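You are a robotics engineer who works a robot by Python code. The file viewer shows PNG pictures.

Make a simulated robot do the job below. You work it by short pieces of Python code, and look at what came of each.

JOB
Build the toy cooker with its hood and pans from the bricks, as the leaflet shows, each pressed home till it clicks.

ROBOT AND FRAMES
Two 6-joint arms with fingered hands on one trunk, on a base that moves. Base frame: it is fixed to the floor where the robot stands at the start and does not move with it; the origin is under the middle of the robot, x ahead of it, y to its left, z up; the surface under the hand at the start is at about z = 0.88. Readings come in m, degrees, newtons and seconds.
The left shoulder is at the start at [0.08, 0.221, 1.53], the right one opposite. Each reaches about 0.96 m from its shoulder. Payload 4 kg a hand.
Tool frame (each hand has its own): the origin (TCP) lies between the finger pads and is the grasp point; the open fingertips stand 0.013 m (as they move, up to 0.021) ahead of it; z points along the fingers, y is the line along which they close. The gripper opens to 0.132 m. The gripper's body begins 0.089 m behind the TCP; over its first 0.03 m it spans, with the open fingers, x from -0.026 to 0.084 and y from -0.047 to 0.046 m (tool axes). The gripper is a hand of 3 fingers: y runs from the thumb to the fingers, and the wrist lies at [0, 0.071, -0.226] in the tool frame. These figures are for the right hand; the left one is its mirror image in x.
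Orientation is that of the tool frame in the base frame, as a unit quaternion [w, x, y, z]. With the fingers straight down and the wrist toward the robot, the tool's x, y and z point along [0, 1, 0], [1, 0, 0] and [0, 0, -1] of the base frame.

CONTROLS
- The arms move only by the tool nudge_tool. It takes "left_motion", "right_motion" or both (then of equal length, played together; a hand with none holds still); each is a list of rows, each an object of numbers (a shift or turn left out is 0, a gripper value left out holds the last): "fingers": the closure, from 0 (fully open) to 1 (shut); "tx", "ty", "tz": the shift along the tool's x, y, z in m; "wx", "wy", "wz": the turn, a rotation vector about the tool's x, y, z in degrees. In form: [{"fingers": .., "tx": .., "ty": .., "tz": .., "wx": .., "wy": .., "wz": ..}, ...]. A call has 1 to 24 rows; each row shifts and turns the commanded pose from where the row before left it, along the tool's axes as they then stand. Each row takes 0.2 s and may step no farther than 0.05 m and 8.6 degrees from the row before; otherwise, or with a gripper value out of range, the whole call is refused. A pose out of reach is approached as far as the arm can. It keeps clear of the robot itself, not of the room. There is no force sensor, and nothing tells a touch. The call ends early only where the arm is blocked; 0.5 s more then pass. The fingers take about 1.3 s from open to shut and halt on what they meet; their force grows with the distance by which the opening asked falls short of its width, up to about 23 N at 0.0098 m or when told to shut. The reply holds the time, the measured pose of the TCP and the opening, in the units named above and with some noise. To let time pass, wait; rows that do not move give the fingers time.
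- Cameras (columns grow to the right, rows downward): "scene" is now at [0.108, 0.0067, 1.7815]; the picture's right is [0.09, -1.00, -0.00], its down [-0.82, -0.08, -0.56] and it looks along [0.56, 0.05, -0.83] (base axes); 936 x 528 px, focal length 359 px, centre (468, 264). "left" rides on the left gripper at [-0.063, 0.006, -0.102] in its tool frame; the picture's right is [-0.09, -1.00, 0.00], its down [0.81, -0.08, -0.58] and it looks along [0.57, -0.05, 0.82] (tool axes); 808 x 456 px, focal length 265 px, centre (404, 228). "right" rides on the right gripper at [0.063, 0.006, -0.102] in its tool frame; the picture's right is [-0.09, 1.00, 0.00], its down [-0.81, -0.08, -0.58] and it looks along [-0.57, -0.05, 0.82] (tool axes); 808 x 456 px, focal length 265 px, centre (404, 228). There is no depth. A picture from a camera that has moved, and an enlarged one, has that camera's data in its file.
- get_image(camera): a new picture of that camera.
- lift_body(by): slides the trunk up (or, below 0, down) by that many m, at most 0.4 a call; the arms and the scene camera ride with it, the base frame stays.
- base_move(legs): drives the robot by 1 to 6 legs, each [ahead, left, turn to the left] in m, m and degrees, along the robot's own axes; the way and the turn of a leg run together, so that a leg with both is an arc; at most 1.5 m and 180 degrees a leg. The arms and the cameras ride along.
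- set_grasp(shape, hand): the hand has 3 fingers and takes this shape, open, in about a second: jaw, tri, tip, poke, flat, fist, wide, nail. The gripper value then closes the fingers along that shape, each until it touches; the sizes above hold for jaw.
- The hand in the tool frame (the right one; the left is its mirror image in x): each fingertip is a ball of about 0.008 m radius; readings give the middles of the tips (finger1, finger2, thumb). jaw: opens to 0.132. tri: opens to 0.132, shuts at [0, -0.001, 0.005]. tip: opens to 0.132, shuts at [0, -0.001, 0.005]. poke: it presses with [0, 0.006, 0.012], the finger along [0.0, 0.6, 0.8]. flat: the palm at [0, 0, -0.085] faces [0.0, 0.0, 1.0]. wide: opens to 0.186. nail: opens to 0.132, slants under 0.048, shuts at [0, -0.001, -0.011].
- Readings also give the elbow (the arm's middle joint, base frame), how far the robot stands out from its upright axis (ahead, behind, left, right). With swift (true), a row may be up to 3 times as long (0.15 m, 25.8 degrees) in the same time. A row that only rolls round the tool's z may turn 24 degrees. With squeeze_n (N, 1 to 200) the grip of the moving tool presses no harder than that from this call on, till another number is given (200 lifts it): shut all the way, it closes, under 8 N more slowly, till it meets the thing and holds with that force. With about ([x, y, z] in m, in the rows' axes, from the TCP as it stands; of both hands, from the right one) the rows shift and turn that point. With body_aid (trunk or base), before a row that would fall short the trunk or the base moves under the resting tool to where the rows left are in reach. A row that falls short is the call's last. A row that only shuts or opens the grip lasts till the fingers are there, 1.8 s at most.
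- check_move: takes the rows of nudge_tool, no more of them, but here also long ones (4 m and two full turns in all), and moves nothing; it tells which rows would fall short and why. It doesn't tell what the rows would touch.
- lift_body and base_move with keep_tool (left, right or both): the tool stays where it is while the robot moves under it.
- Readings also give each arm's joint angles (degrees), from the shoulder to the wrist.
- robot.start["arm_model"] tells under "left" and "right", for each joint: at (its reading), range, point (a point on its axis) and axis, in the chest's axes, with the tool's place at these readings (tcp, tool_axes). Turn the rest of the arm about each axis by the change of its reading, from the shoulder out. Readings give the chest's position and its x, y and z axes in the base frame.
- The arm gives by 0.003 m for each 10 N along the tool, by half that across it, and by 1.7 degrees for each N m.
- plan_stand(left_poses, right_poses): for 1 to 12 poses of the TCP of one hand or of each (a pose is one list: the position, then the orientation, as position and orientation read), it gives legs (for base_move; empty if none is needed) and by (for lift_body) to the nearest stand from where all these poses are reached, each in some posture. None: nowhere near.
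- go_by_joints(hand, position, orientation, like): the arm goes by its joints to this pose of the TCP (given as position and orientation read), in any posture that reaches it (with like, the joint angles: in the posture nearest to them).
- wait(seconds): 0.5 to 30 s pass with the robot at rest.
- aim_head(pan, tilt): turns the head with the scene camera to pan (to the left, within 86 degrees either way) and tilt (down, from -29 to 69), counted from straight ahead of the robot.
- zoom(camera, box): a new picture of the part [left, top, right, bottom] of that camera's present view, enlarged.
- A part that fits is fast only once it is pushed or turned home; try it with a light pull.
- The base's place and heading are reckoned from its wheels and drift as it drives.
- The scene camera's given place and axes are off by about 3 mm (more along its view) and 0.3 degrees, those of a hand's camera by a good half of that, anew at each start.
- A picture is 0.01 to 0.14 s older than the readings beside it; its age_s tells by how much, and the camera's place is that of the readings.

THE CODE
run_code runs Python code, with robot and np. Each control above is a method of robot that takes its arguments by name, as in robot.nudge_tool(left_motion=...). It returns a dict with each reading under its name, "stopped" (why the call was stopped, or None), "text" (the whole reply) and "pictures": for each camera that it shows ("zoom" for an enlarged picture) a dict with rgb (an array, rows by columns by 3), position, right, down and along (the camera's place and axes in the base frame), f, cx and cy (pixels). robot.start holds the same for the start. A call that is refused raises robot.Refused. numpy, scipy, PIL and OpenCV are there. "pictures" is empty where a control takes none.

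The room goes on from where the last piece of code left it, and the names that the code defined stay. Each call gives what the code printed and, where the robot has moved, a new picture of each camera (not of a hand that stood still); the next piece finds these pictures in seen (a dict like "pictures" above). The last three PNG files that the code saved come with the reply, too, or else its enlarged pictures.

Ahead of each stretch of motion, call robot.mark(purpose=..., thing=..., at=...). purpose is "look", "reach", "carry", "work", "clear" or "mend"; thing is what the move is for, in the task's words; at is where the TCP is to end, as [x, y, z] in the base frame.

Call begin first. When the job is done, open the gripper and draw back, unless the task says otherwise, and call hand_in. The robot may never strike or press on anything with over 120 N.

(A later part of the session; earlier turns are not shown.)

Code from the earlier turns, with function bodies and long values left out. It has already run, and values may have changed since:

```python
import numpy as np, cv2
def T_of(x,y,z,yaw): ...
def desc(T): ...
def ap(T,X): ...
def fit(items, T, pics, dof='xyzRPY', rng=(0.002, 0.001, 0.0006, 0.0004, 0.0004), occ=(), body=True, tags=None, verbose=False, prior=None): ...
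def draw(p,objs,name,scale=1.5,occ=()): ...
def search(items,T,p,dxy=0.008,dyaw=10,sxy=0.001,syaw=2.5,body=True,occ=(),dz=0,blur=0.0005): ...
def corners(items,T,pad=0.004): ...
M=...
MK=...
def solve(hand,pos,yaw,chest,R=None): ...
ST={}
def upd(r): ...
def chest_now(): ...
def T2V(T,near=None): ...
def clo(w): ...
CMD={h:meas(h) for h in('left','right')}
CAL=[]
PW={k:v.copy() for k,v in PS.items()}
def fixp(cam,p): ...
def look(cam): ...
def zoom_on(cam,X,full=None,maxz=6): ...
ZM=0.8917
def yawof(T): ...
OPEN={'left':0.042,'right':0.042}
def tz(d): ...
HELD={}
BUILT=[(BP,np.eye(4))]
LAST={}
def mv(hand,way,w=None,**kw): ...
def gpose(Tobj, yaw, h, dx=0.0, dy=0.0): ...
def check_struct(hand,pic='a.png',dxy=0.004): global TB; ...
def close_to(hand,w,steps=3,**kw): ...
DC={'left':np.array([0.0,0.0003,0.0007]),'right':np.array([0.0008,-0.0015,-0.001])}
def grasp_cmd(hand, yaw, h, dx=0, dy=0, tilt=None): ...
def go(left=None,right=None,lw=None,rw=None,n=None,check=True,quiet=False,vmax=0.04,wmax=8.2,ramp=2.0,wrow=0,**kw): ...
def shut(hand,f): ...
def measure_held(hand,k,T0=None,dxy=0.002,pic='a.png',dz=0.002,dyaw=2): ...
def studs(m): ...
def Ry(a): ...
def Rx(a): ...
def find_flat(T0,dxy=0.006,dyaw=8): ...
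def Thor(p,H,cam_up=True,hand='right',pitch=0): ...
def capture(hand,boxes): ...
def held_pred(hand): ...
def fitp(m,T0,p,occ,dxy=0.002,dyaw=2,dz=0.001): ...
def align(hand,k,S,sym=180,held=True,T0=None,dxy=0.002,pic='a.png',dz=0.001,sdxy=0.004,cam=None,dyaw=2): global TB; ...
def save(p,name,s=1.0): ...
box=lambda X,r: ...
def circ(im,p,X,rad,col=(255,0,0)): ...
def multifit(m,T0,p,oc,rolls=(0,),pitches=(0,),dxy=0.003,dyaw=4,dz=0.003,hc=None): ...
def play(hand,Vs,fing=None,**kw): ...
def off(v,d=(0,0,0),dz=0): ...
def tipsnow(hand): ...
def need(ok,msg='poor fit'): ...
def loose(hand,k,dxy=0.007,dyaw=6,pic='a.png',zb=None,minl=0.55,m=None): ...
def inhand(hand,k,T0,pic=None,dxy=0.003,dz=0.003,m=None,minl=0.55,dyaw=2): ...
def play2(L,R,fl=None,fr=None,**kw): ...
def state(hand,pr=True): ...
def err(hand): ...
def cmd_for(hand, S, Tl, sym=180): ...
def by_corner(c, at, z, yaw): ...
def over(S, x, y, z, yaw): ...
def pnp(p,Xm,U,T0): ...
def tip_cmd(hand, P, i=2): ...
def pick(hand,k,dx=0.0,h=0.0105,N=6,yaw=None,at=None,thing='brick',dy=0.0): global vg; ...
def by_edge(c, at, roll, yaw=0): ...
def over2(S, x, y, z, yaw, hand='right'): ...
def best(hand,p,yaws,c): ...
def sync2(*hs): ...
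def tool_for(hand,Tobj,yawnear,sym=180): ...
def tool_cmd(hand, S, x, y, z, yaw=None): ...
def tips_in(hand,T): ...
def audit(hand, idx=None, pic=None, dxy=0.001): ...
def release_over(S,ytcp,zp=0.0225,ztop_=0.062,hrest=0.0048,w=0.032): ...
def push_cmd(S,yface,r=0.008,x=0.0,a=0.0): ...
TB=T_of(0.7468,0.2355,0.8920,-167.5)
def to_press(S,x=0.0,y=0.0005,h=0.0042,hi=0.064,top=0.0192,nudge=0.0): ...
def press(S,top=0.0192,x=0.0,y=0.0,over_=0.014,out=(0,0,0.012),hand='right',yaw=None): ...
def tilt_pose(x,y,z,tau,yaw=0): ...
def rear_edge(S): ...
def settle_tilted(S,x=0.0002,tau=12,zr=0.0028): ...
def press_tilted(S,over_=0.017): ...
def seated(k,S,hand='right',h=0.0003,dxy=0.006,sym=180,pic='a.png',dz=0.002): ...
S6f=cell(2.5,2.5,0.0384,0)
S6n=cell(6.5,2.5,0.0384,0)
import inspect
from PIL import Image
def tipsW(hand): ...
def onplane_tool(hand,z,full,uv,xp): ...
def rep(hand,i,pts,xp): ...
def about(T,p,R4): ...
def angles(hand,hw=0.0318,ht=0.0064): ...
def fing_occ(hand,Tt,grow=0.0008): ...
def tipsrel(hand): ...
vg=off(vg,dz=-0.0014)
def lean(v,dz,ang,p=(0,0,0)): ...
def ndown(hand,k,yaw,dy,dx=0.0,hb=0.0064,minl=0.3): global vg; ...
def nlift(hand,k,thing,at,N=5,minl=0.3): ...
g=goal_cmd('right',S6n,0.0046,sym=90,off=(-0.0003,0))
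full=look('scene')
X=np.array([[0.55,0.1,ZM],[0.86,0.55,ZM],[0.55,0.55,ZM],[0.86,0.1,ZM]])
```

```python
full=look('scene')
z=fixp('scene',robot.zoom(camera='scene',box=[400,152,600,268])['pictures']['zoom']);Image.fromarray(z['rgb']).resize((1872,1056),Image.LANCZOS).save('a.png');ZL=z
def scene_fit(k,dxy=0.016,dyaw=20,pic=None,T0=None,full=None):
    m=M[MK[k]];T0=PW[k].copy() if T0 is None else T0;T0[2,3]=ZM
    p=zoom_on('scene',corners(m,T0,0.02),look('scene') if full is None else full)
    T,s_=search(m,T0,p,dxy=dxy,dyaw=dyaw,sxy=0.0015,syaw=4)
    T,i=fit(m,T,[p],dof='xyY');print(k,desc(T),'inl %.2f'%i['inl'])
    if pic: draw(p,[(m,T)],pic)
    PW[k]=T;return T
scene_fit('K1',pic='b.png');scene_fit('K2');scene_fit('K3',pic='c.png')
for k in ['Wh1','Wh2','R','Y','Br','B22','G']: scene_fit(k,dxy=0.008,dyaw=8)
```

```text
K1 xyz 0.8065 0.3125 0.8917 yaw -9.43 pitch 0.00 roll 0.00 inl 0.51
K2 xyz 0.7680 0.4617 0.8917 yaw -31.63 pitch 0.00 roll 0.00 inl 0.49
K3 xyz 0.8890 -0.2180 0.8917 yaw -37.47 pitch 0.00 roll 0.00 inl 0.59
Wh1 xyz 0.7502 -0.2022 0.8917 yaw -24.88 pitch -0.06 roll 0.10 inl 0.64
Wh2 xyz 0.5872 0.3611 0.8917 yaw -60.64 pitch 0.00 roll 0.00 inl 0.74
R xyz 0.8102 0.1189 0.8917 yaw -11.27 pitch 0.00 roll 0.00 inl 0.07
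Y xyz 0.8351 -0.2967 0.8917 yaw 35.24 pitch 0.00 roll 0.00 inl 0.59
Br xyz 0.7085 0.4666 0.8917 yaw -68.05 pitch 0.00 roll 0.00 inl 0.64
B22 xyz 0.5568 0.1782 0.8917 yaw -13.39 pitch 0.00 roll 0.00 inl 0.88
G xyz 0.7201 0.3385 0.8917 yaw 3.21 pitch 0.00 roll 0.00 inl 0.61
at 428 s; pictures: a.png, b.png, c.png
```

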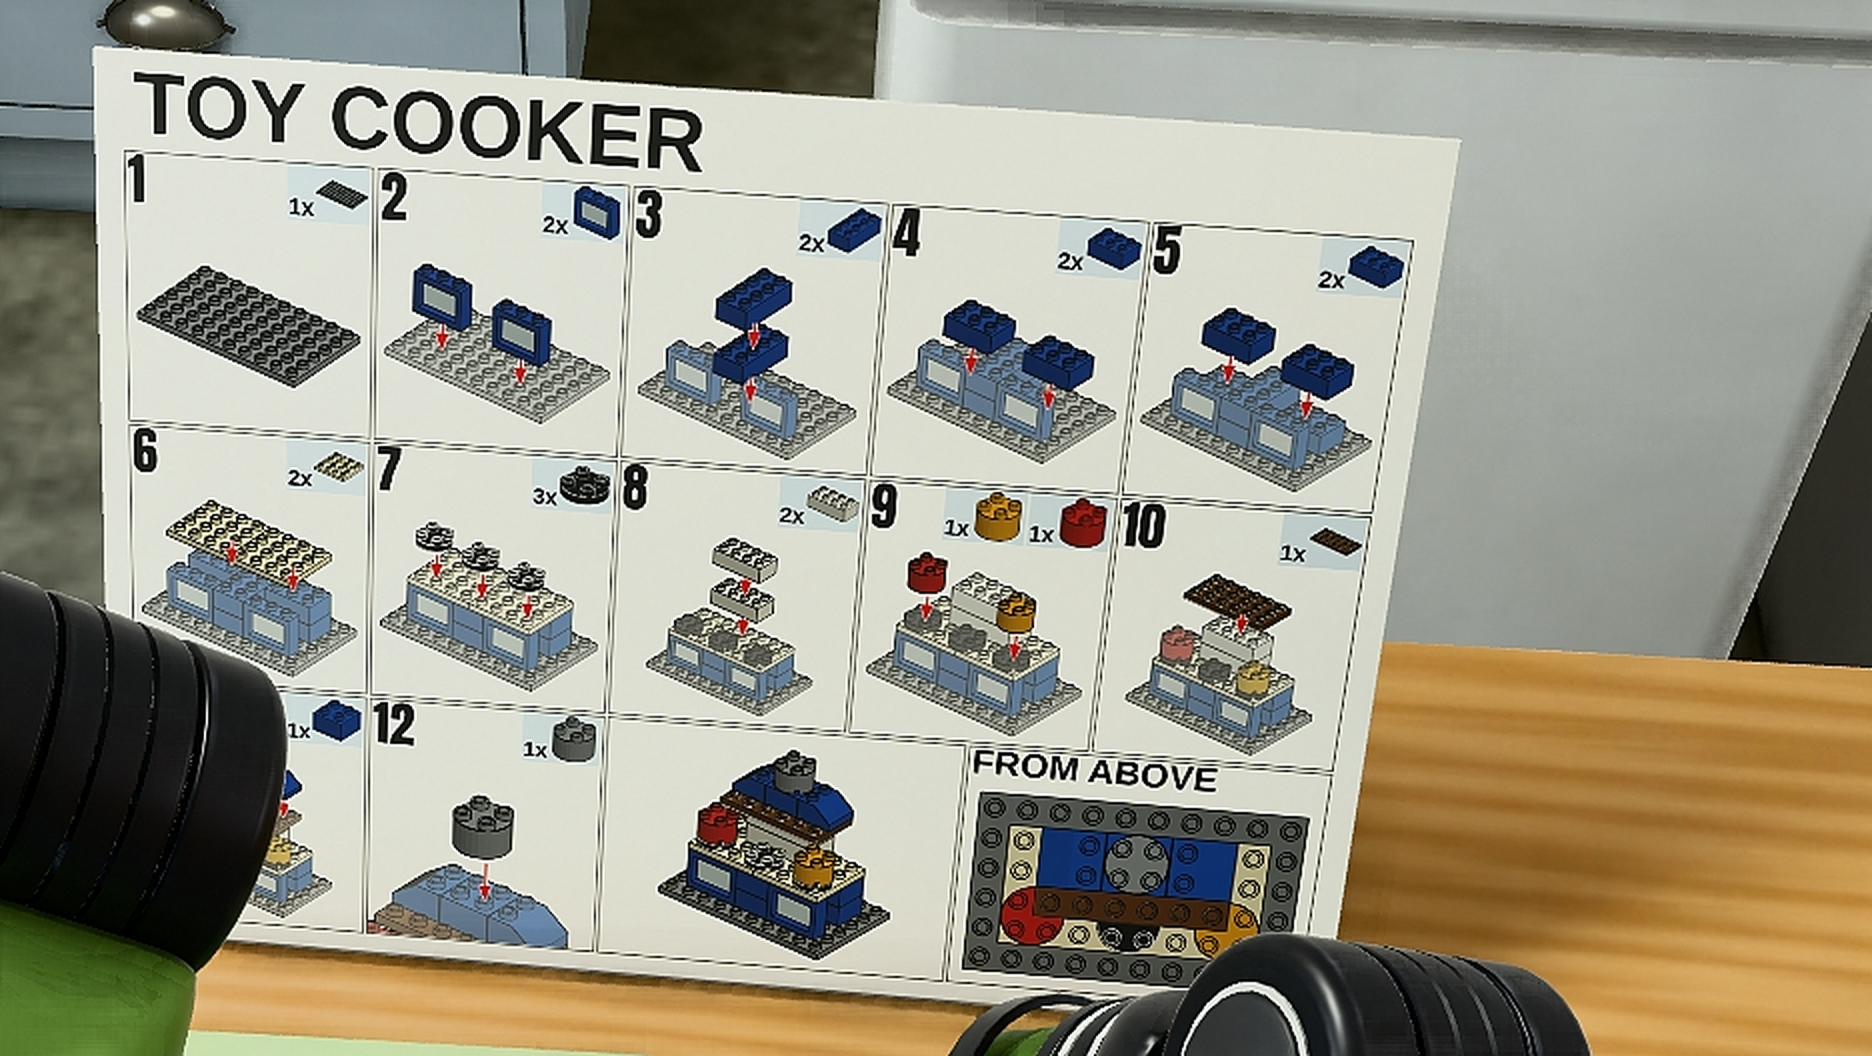

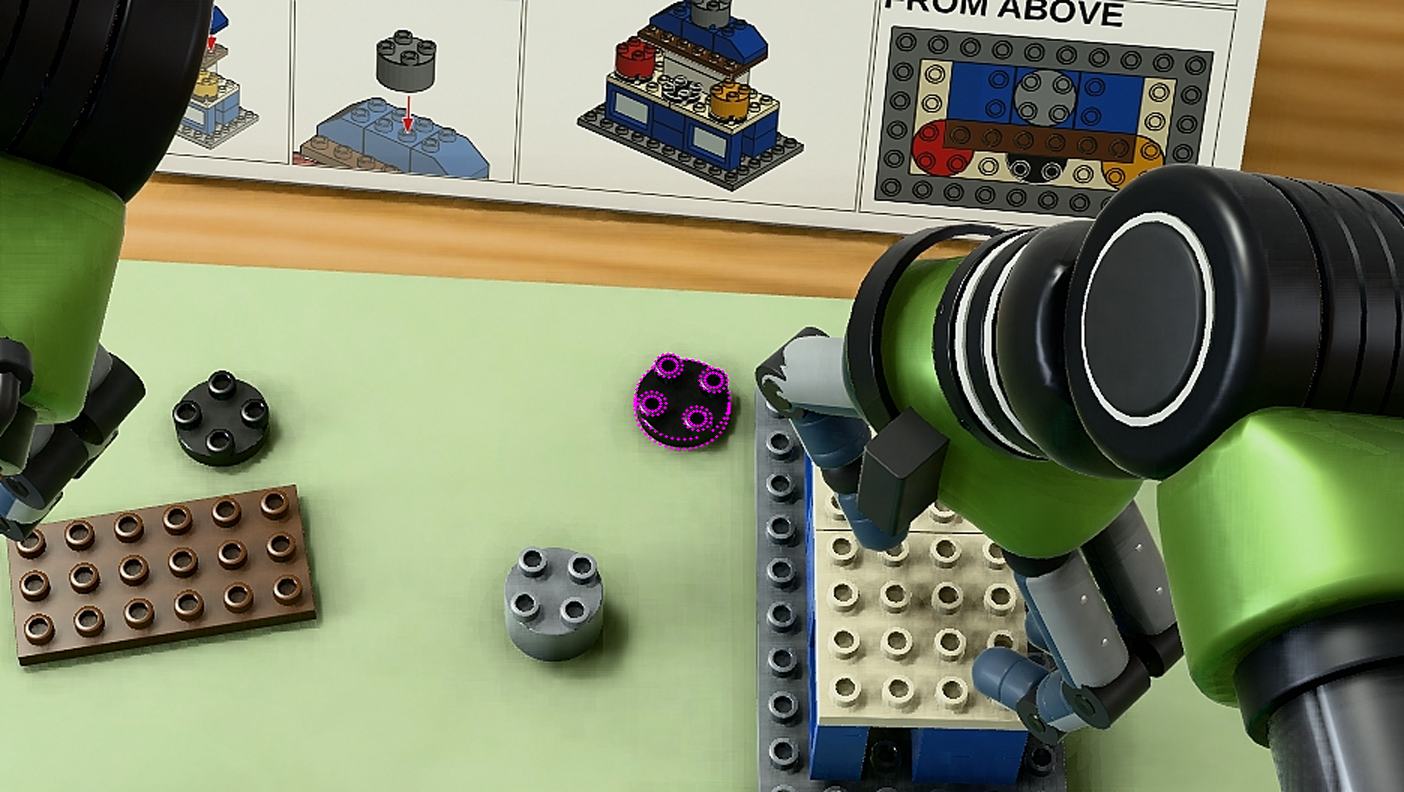

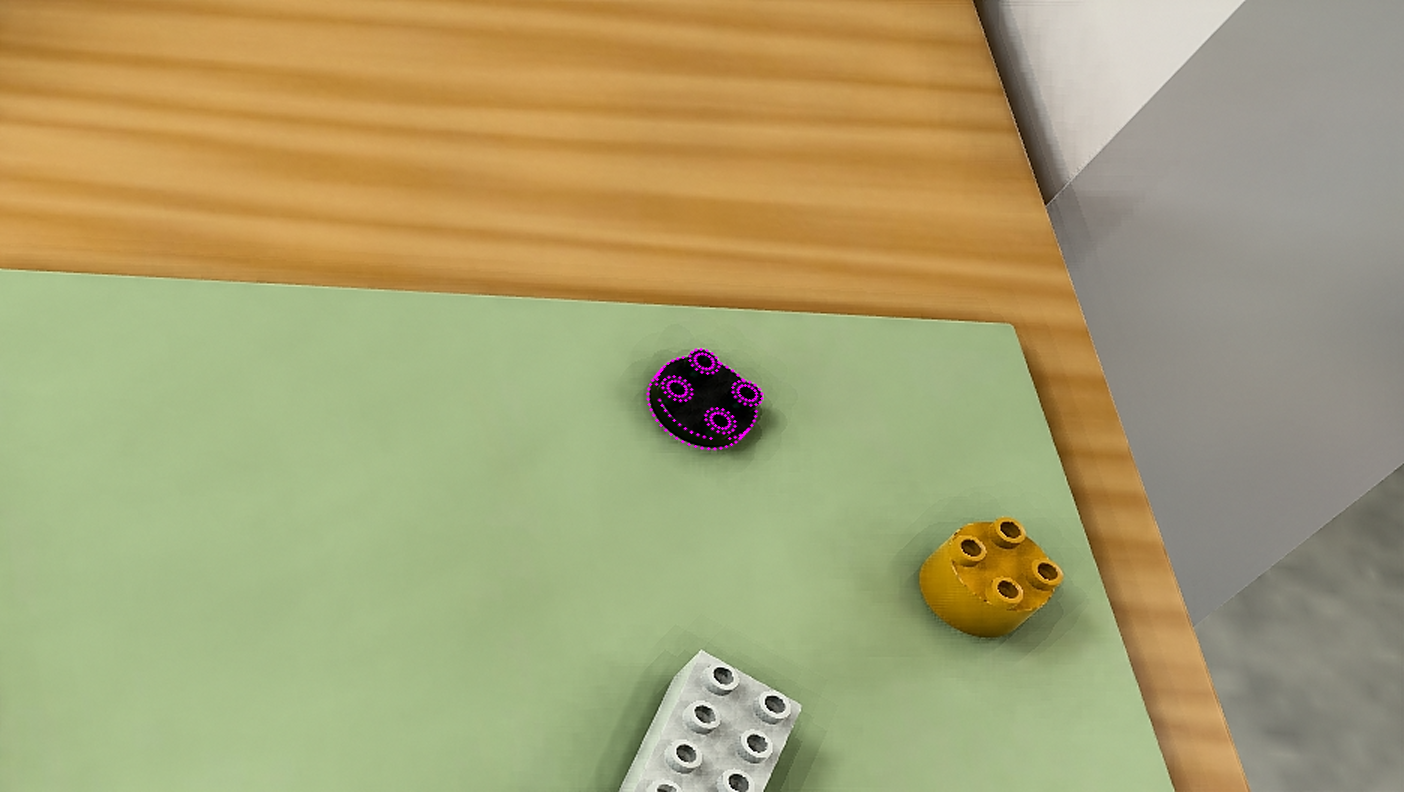

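```python
PW['R']=T_of(0.815,0.11,ZM,-15)
def ray(z,uv):
    d=np.array(z['along'])+np.array(z['right'])*(uv[0]-z['cx'])/z['f']+np.array(z['down'])*(uv[1]-z['cy'])/z['f'];return np.array(z['position']),d
def hit(z,uv,p0,n):
    o,d=ray(z,np.array(uv)/2.);return o+d*((p0-o)@n)/(d@n)
up=np.array([0,0,1.]);A=hit(ZL,(230,945),up*0.892,up);B=hit(ZL,(1000,1000),up*0.892,up);e=(B-A)/np.linalg.norm(B-A);f=np.cross(up,e);print(A,B,f)
for t in (30,40,45,50,55,60,70):
    s=f*np.cos(np.radians(t))+up*np.sin(np.radians(t));n=np.cross(e,s)
    P=[hit(ZL,q,A,n) for q in ((93,46),(106,610),(1460,140),(1338,935))]
    print(t,[round(float((p-A)@e),4) for p in P],P[0].round(3),P[2].round(3))
ch=chest_now();print(ch)
def table(ch,keys):
    for k in keys:
        T=PW[k];out=[]
        for j in range(4):
            yw=(yawof(T)+45+90*j+180)%360-180
            if yw>0: continue
            out.append('%.0f: %.0f'%(yw,solve('right',np.r_[T[:2,3],ZM+M[MK[k]]['h']],yw,ch)[1]))
        print(' ',k,out)
for z in (1.56,1.50,1.45):
    c=np.array(ch,float);c[2]=z;print('chest',z);table(c,['K1','K2','K3','Wh1','Wh2','R','Y','Br','B22','G'])
    for u in (-0.048,0,0.048):
        p=ap(TB,np.array([[u,-0.016,0.06]]))[0];print('   slot',u,[round(solve('right',p,yw,c)[1]) for yw in (-125,-80,-35)])
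```

```text
[0.8633129  0.51108273 0.892     ] [0.89447656 0.24729475 0.892     ] [ 0.99309379  0.11732313 -0.        ]
30 [-0.0757, -0.0534, 0.4038, 0.3785] [1.125 0.618 1.049] [1.177 0.142 1.047]
40 [-0.0629, -0.049, 0.3944, 0.3776] [1.084 0.6   1.085] [1.134 0.146 1.082]
45 [-0.0568, -0.0468, 0.39, 0.3772] [1.065 0.592 1.102] [1.114 0.148 1.098]
50 [-0.0508, -0.0446, 0.3856, 0.3768] [1.046 0.584 1.118] [1.094 0.15  1.115]
55 [-0.0448, -0.0423, 0.3813, 0.3763] [1.027 0.576 1.135] [1.074 0.152 1.131]
60 [-0.0388, -0.0399, 0.3768, 0.3759] [1.008 0.567 1.152] [1.054 0.154 1.148]
70 [-0.0259, -0.0347, 0.3675, 0.3748] [0.967 0.549 1.187] [1.012 0.159 1.183]
(0.1496, 0.2199, 1.5606, np.float64(6.493941853608865))
chest 1.56
  K1 ['-144: 8', '-54: -43']
  K2 ['-167: -36', '-77: -53']
  K3 ['-172: -29', '-82: -82']
  Wh1 ['-160: 33', '-70: -6']
  Wh2 ['-16: 13', '-106: 34']
  R ['-150: 24', '-60: -11']
  Y ['-100: -60', '-10: -83']
  Br ['-23: -61', '-113: -7']
  B22 ['-148: -3', '-58: 17']
  G ['-132: 14', '-42: -7']
   slot -0.048 [31, 19, -14]
   slot 0 [32, 32, 14]
   slot 0.048 [30, 31, 7]
chest 1.5
  K1 ['-144: 3', '-54: -20']
  K2 ['-167: -9', '-77: -28']
  K3 ['-172: -2', '-82: -59']
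  Wh1 ['-160: 42', '-70: 5']
  Wh2 ['-16: 3', '-106: 29']
  R ['-150: 20', '-60: 15']
  Y ['-100: -38', '-10: -62']
  Br ['-23: -38', '-113: 20']
  B22 ['-148: -4', '-58: 10']
  G ['-132: 11', '-42: 18']
   slot -0.048 [31, 29, 10]
   slot 0 [28, 25, 3]
   slot 0.048 [26, 23, -1]
chest 1.45
  K1 ['-144: 2', '-54: -3']
  K2 ['-167: 13', '-77: -11']
  K3 ['-172: 18', '-82: -43']
  Wh1 ['-160: 40', '-70: -4']
  Wh2 ['-16: -4', '-106: 25']
  R ['-150: 17', '-60: 9']
  Y ['-100: -23', '-10: -48']
  Br ['-23: -22', '-113: 23']
  B22 ['-148: -4', '-58: 3']
  G ['-132: 9', '-42: 12']
   slot -0.048 [27, 23, 2]
   slot 0 [25, 19, -4]
   slot 0.048 [23, 17, -8]
at 428 s; pictures: none, as the robot has not moved
```

```python
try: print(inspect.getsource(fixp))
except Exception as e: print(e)
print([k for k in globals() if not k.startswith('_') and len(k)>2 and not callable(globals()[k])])
print(ST['left_joint angles'],ST['right_joint angles'],ST["left joints allow a turn about the tool's z of"])
print([j['range'] for j in robot.start['arm_model']['left']['joints']] if 'joints' in robot.start['arm_model']['left'] else robot.start['arm_model']['left'])
def table2(hand,ch,keys):
    for k in keys:
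        T=PW[k];out=[]
        for j in range(4):
            yw=(yawof(T)+45+90*j+180)%360-180
            q,mg=solve(hand,np.r_[T[:2,3],ZM+M[MK[k]]['h']],yw,ch)
            out.append('%.0f: %.0f (q6 %.0f)'%(yw,mg,q[5]))
        print(' ',k,out)
for z in (1.56,1.48):
    c=np.array(ch,float);c[2]=z;print('chest',z);table2('left',c,['K1','K2','Wh2','Br','B22','G']);table2('right',c,['K3','Y','Wh1','R'])
    for u in (-0.048,0,0.048):
        p=ap(TB,np.array([[u,-0.016,0.06]]))[0];print('   slot',u,[round(solve('left',p,yw,c)[1]) for yw in (55,100,145,-125)])
```

```text
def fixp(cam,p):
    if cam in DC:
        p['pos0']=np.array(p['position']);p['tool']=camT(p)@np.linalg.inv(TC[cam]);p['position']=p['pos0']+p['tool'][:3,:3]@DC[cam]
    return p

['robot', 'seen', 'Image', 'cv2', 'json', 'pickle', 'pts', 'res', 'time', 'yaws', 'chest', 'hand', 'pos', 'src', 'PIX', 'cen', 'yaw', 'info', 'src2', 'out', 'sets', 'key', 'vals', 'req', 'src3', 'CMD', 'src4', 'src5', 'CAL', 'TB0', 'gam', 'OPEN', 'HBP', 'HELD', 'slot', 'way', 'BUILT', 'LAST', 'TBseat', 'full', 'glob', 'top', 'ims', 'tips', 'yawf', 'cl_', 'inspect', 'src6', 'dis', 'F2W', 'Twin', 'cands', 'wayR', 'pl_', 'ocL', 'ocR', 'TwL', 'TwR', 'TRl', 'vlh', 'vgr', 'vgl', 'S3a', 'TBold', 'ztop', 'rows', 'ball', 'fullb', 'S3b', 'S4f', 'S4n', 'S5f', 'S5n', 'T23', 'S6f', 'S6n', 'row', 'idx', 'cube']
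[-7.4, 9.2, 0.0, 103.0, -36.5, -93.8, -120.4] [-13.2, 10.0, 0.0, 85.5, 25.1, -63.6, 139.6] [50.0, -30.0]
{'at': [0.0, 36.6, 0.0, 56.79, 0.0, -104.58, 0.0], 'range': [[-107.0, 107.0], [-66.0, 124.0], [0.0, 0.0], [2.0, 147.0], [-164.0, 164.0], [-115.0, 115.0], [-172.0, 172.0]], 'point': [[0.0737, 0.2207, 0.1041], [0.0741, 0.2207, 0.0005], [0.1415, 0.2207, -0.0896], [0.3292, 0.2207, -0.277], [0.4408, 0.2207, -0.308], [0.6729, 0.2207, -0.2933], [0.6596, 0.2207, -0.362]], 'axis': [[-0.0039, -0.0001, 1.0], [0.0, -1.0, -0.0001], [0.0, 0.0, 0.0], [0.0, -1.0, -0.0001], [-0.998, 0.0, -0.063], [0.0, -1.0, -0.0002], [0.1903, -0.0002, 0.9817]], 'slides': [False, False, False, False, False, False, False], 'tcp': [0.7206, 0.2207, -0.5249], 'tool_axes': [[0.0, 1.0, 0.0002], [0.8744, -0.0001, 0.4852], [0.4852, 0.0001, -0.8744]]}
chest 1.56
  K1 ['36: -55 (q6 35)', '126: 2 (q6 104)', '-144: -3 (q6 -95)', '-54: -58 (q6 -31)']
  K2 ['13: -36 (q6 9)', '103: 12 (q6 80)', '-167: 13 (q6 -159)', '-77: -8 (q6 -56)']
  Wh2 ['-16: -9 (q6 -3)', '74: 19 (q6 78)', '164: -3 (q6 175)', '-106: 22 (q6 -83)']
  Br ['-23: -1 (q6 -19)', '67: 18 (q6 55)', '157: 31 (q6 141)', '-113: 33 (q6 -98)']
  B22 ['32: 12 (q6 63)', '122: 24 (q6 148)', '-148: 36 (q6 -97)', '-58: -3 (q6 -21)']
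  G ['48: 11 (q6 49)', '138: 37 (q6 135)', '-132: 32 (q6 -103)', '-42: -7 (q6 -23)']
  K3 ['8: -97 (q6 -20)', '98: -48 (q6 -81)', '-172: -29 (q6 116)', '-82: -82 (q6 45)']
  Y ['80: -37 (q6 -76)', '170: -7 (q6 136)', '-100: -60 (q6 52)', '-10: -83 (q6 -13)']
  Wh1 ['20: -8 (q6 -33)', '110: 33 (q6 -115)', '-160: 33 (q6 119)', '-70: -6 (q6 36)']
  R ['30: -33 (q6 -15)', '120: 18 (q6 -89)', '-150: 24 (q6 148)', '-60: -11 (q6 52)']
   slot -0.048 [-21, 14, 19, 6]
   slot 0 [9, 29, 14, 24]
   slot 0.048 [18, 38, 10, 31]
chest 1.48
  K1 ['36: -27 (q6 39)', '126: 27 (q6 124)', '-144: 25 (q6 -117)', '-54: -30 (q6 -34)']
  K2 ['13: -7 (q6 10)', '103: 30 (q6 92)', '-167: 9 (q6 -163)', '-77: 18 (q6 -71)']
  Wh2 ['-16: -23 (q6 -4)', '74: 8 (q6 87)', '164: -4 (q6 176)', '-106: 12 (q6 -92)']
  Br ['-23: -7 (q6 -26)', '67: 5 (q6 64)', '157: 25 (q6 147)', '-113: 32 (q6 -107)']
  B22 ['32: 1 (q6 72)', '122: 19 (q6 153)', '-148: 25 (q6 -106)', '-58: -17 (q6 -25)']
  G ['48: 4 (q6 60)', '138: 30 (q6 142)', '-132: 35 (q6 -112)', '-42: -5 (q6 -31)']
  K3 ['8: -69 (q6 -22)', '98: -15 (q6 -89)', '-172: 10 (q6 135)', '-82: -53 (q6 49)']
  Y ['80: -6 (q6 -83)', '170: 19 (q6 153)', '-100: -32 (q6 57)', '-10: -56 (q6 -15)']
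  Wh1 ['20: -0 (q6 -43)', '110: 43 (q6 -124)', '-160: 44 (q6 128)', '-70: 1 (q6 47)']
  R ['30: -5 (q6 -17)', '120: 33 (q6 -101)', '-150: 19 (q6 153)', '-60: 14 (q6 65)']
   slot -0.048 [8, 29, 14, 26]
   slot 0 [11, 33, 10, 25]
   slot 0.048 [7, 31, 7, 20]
at 428 s; pictures: none, as the robot has not moved
```

```python
print(DC,CAL if len(str(CAL))<800 else str(CAL)[:800])
for z in (1.43,1.41):
    c=np.array(ch,float);c[2]=z;print('chest',z);table2('right',c,['K1','K2','K3','Y','Wh1','Wh2','R','Br']);table2('left',c,['K2','Wh2','Br'])
    for u,zz in ((-0.048,0.06),(0,0.06),(0.048,0.06),(0,0.10),(0.048,0.09)):
        p=ap(TB,np.array([[u,-0.016,zz]]))[0];print('   slot',u,zz,round(solve('right',p,-125,c)[1]),round(solve('left',p,-125,c)[1]))
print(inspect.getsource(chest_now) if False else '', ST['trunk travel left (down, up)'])
```

```text
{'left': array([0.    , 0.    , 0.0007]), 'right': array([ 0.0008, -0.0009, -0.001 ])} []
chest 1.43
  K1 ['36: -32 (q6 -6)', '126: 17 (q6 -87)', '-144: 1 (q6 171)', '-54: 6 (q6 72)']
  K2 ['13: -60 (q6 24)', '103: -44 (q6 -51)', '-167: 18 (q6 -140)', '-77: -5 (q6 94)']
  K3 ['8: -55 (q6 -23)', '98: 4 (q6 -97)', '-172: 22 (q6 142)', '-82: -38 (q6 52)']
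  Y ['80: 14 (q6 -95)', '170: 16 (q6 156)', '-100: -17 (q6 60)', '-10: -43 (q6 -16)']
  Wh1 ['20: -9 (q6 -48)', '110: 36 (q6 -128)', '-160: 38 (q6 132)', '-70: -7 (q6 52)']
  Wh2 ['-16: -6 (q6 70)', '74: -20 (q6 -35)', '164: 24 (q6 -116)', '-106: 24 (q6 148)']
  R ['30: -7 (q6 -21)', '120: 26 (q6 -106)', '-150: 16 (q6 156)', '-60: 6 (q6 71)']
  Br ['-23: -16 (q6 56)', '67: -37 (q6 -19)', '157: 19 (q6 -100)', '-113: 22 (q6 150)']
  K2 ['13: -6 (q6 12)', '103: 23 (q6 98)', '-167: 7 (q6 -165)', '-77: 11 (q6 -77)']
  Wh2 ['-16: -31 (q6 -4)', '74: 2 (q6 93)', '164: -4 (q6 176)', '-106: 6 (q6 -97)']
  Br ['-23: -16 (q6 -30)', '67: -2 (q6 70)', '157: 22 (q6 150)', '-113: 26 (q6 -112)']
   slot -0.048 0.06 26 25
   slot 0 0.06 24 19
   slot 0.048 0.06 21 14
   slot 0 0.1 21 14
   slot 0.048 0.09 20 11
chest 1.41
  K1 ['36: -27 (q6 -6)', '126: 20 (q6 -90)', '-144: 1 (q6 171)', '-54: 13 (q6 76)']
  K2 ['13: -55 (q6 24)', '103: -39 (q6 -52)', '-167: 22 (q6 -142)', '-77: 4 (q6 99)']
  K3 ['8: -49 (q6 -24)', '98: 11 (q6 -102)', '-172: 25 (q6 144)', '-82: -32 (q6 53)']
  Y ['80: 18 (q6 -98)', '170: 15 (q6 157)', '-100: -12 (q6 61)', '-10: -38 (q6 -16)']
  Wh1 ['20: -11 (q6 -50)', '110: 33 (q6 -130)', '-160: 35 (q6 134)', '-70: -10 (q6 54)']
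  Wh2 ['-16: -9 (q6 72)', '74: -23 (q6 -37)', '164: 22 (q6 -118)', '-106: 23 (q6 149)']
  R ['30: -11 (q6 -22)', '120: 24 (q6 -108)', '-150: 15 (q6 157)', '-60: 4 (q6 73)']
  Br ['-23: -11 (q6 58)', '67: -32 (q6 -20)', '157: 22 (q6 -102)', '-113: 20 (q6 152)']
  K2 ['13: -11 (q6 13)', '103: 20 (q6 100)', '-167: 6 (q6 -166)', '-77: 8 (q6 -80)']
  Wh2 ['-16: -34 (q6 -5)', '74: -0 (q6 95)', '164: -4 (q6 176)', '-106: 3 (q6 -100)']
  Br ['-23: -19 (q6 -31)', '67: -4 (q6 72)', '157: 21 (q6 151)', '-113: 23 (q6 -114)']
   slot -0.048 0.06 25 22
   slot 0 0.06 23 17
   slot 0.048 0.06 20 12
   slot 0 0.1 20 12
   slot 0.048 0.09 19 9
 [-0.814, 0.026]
at 428 s; pictures: none, as the robot has not moved
```

```python
PW['K1']=T_of(0.806,0.3155,ZM,-9.4)
yw=yawof(PW['K1'])-45
vh=gpose(PW['K1'],yw,0,dx=0,dy=-0.004);vh[2]=ZM+0.022
robot.mark(purpose='reach',thing='black round plate',at=[float(vh[0]),float(vh[1]),0.8985])
r=upd(robot.lift_body(by=-0.14,keep_tool='both'));print(r['stopped'],r['chest position'],r['right_position'],r['left_position']);sync2()
v0=T2V(CMD['right']);print(v0,vh,solve('right',vh[:3],yw,chest_now()))
```

```text
None [0.15, 0.2193, 1.4234] [0.7134, 0.2192, 0.9676] [0.6592, 0.5054, 1.063]
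[   0.71400885    0.21852982    0.96601545 -124.80971414    0.24741534    0.16312896] [  0.80367151   0.3187524    0.9137     -54.4          0.           0.        ] (array([-16.53114349,  49.68681464,  34.35611956,  39.00604714, -93.59122338,  76.65732654]), np.float64(13.549283692186613))
at 430 s; pictures: scene
```

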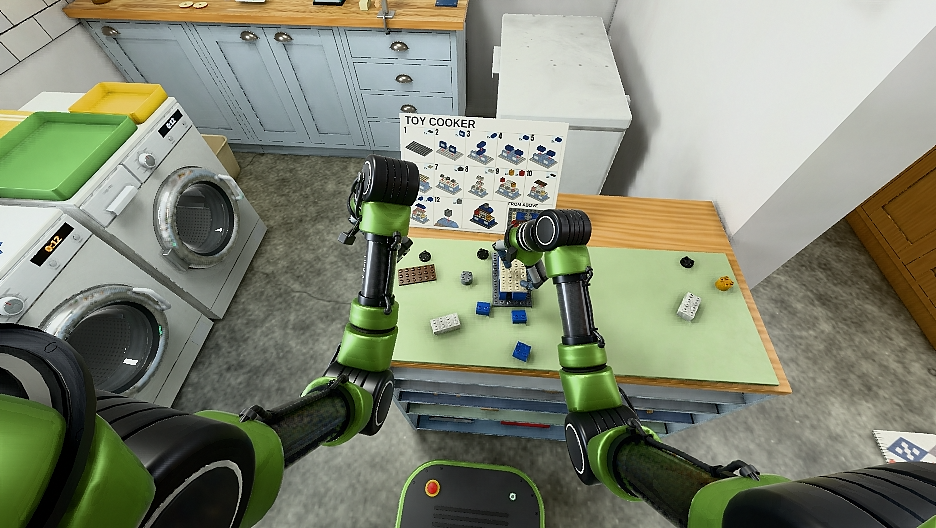

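```python
vh[2]=0.945
w1=v0*0.35+vh*0.65;w1[2]=0.972;w2=vh.copy();w2[2]=0.962
mv('right',[w1,w2,vh],w=0.018,squeeze_n=200)
check_struct('right',pic='b.png',dxy=0.004)
T=loose('right','K1',dxy=0.006,dyaw=8,minl=0.3);err('right');print(ST['right_fingertips'],ST['right_grip_width']);print(desc(np.linalg.inv(TB)@T))
```

```text
t 433.1 right 11 rows; meas [  0.8037   0.3208   0.9461 -54.3622  -0.039   -0.2533] err mm [0.  2.  1.1] w 0.0185 chest z 1.4239
 struct xyz 0.7459 0.2292 0.8920 yaw -169.96 pitch -0.21 roll 0.09 inl 0.62 n 1502
  K1 xyz 0.8070 0.3138 0.8907 yaw -9.03 pitch 0.00 roll 0.00 | tool xyz 0.0003 0.0067 0.0556 yaw 44.65 pitch -0.09 roll 179.96 inl 0.80
   settled err mm [-0.9  0.3  1.3]
[[0.0113, 0.0167, -0.0101], [-0.0118, 0.0173, -0.0109], [-0.0001, -0.0173, -0.0118]] 0.0185
xyz -0.0749 -0.0727 -0.0009 yaw 160.93 pitch -0.17 roll 0.15
at 433 s; pictures: scene, right, b.png, a.png
```

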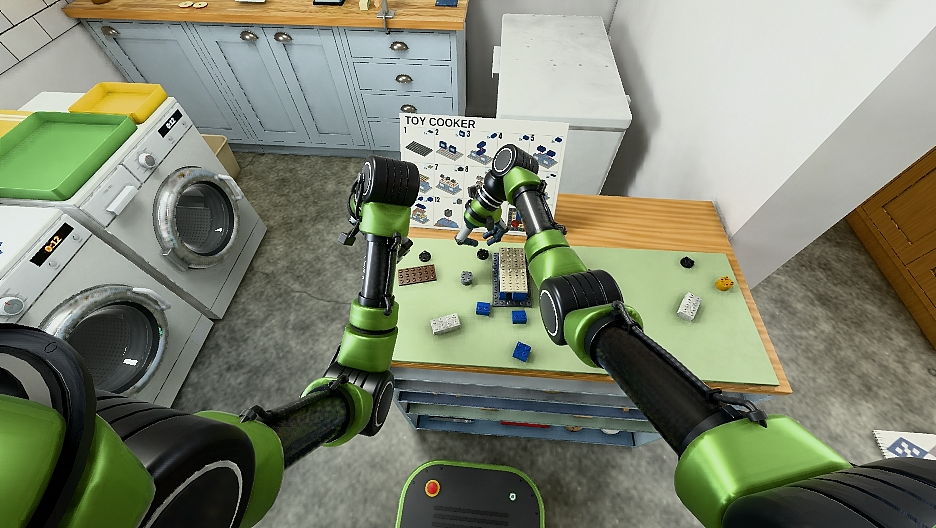

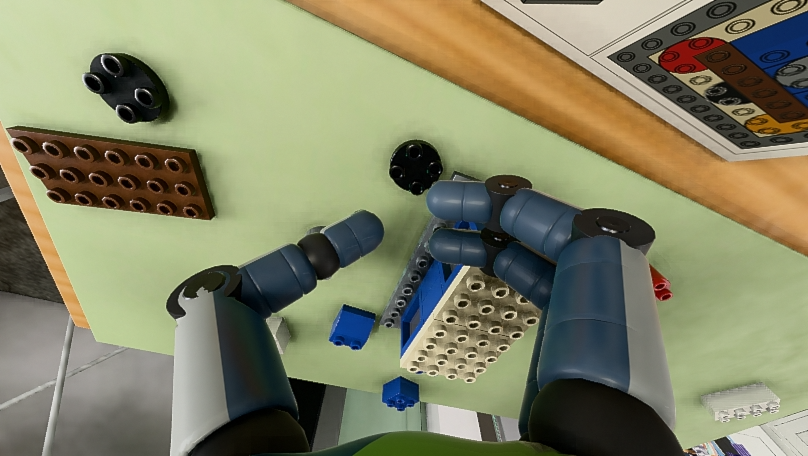

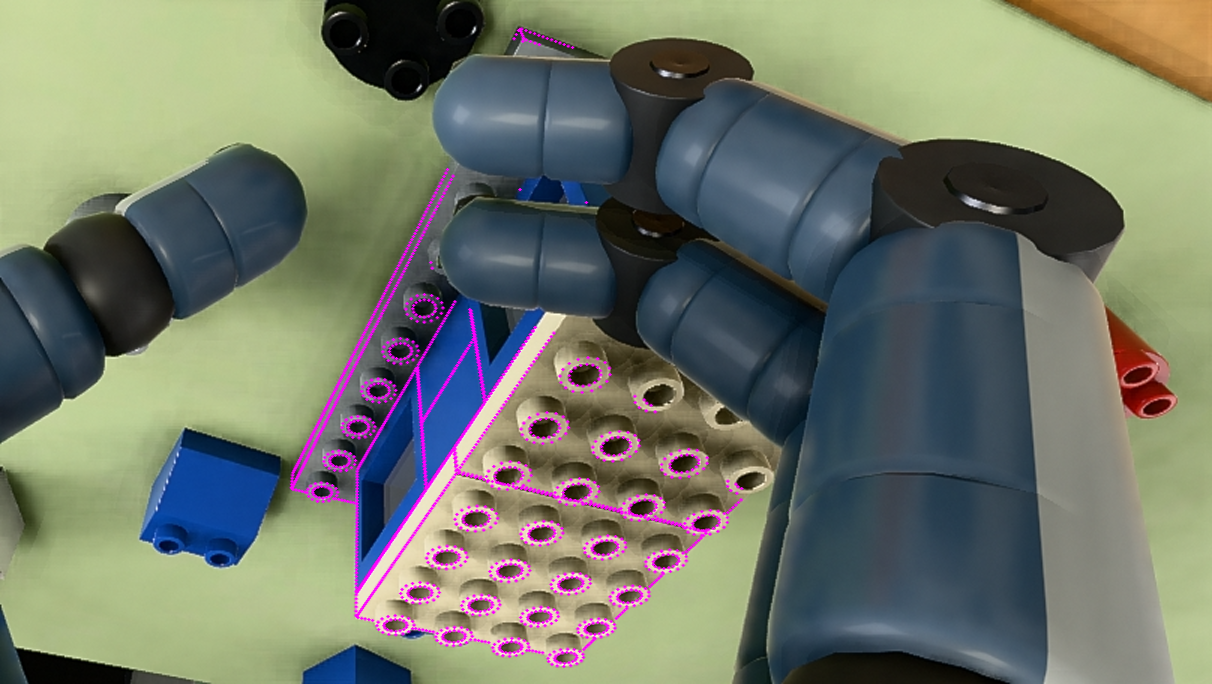

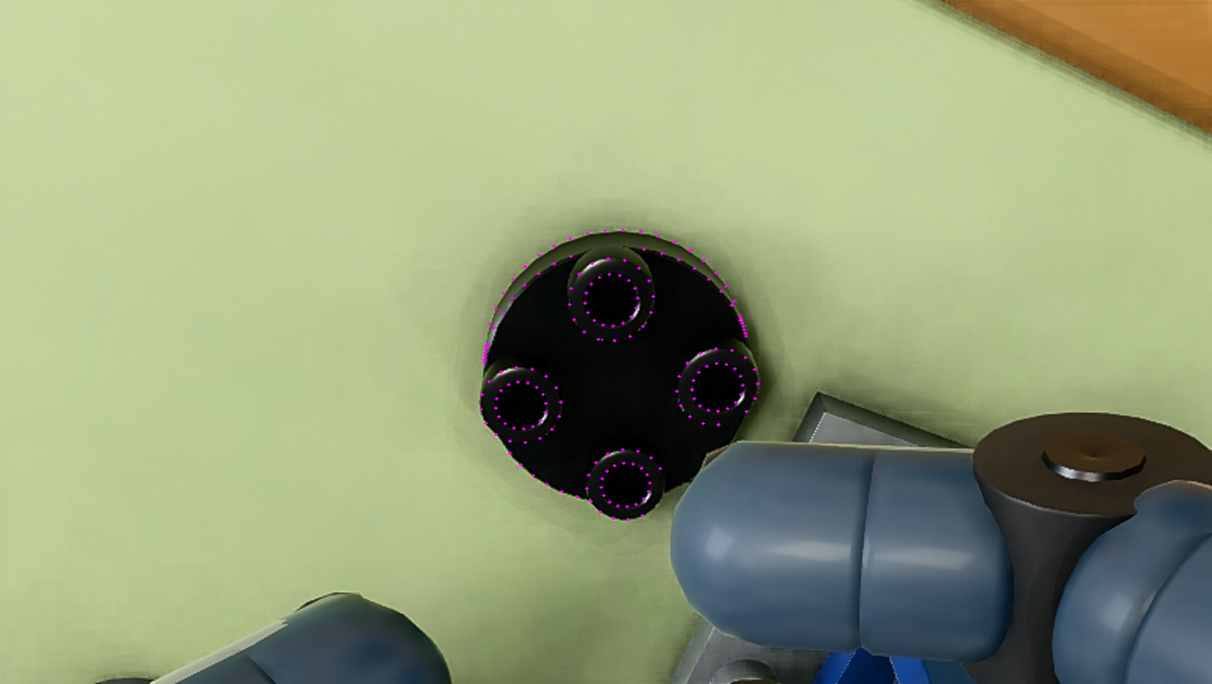

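```python
def ndown(hand,k,yaw,dy,dx=0.0,hb=0.0064,minl=0.3):
    global vg
    T=LAST['T'];vg=grasp_cmd(hand,yaw,hb+0.0001-0.005,dx=dx,dy=dy)
    D=CMD[hand][2,3]-vg[2]
    pre=[off(vg,dz=D*0.8),off(vg,dz=D*0.5),off(vg,dz=D*0.25)] if D>0.025 else []
    play(hand,pre+[off(vg,dz=0.005),off(vg,dz=0.0015),vg])
    T=inhand(hand,k,T,pic='b.png',dxy=0.003,dz=0.002,minl=minl);H=HELD[hand]
    e=np.array([H[0,3]+dx,H[1,3]+dy,H[2,3]-hb-0.0003]);print('   off mm',(e*1000).round(1))
    if abs(e[2])>0.0008 or abs(e[0])>0.0018 or abs(e[1])>0.002:
        vg=off(vg,CMD[hand][:3,:3]@(e*np.array([0.7,0.7,1.0])));play(hand,[vg])
        T=inhand(hand,k,T,pic='b.png',dxy=0.002,dz=0.002,minl=minl)
    tipsrel(hand);return T
T=ndown('right','K1',yawof(T)-45,-0.004)
```

```text
t 435.4 err mm [-2.1  2.5 -0.2] w 0.0185 None
 world xyz 0.8059 0.3138 0.8903 yaw -9.85 pitch 0.66 roll -1.12 | tool xyz -0.0008 0.0056 0.0057 yaw 46.08 pitch -0.70 roll 178.83 inl 0.85 [[11.3, 16.7, -10.1], [-11.8, 17.3, -10.9], [-0.1, -17.3, -11.8]]
   off mm [-0.8  1.6 -1. ]
 t 436.1 err mm [-1.5  1.8 -0.3] w 0.0185 None
 world xyz 0.8051 0.3139 0.8895 yaw -10.03 pitch 0.54 roll -0.93 | tool xyz -0.0003 0.0050 0.0066 yaw 46.23 pitch -0.48 roll 179.08 inl 0.87 [[11.3, 16.7, -10.1], [-11.8, 17.3, -10.9], [-0.1, -17.3, -11.8]]
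   tips from part origin, tool axes, height mm [[11.6, 11.7, 16.7], [-11.5, 12.3, 17.5], [0.2, -22.3, 18.4]]
at 436 s; pictures: scene, right, b.png
```

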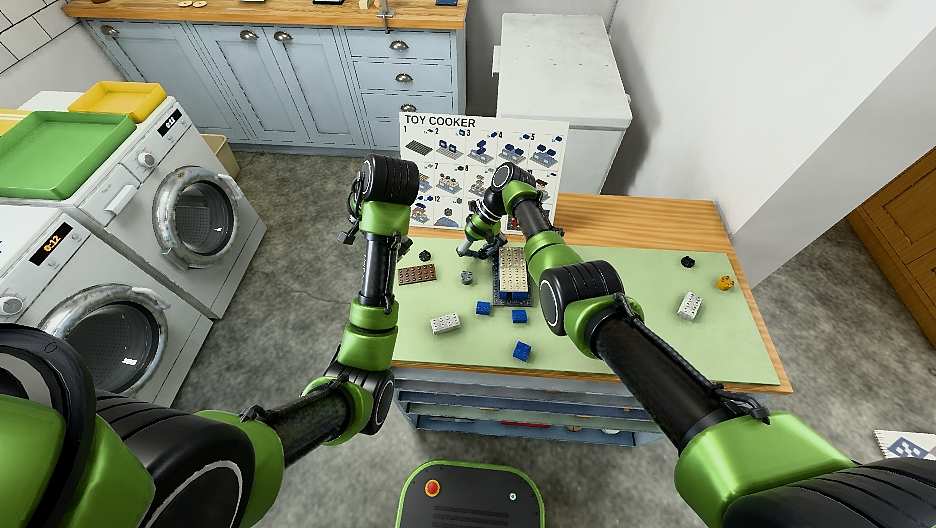

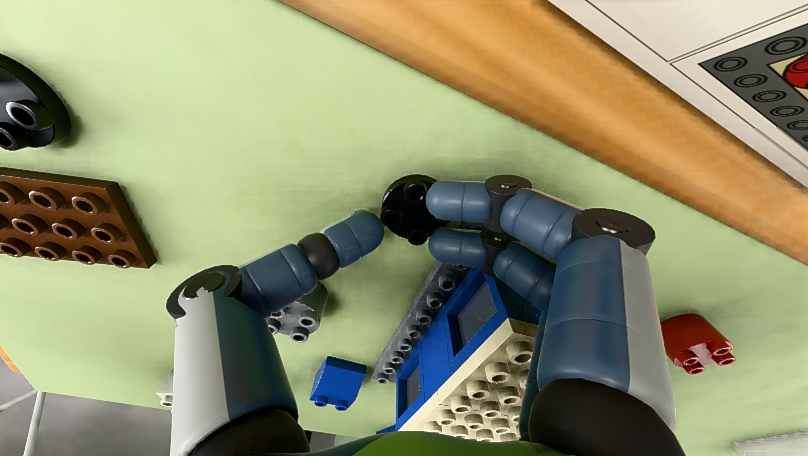

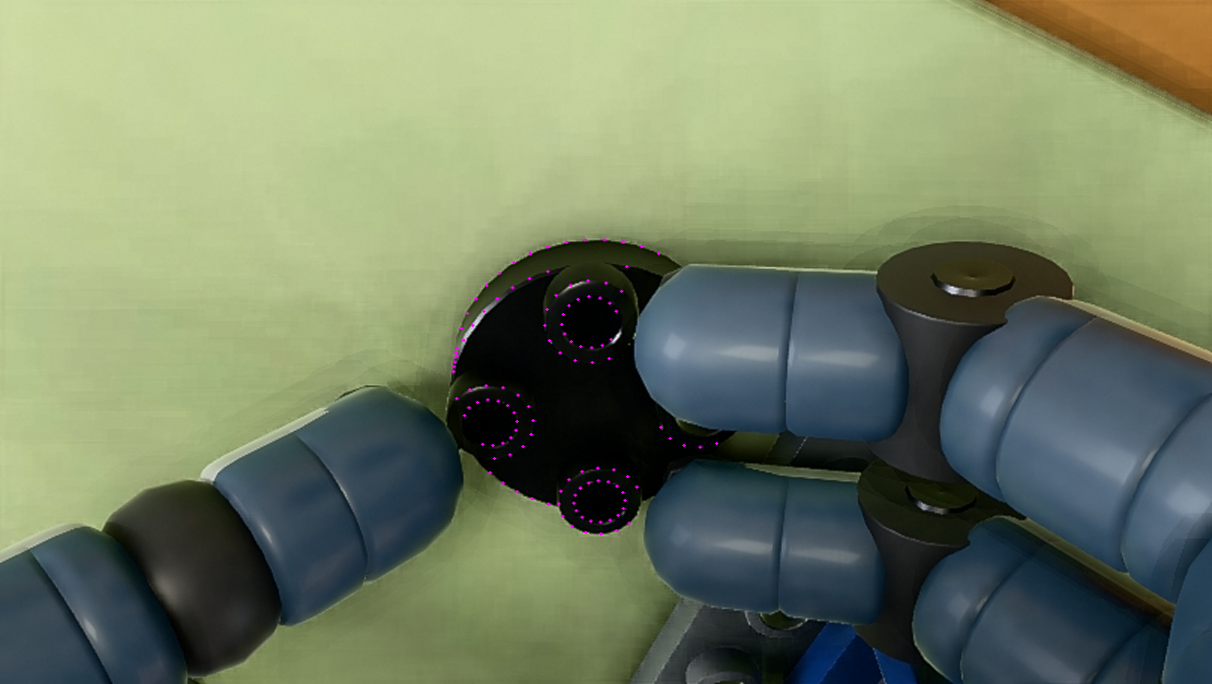

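```python
S7=[T_of(u,-0.016,S6f[2,3]+0.0064,0) for u in (-0.048,0,0.048)]
T=nlift('right','K1','black round plate',ap(TB@S7[0],np.array([[0,0,0.0065]]))[0])
```

```text
t 437.1 w 0.0124 tips [[0.0116, 0.0146, -0.0107], [-0.0118, 0.0144, -0.0109], [0.0009, -0.0142, -0.0131]] gap 0.0117 None
 world xyz 0.8059 0.3141 0.8906 yaw -8.68 pitch -1.75 roll -3.15 | tool xyz -0.0002 0.0047 0.0068 yaw 44.76 pitch 1.70 roll 176.85 inl 0.87 [[11.6, 14.6, -10.7], [-11.8, 14.4, -10.9], [0.9, -14.2, -13.1]]
   tips from part origin, tool axes, height mm [[11.8, 9.9, 17.5], [-11.6, 9.7, 17.7], [1.1, -18.9, 19.9]]
 t 438.0 err mm [-3.4  2.1 -0.7] w 0.0115 None
 world xyz 0.8055 0.3133 0.8988 yaw -8.38 pitch -2.32 roll -4.23 | tool xyz -0.0002 0.0043 0.0071 yaw 44.53 pitch 2.31 roll 175.72 inl 0.79 [[11.6, 14.6, -10.7], [-11.8, 14.4, -10.9], [-0.1, -14.2, -12.3]]
at 438 s; pictures: scene, right, b.png, a.png
```

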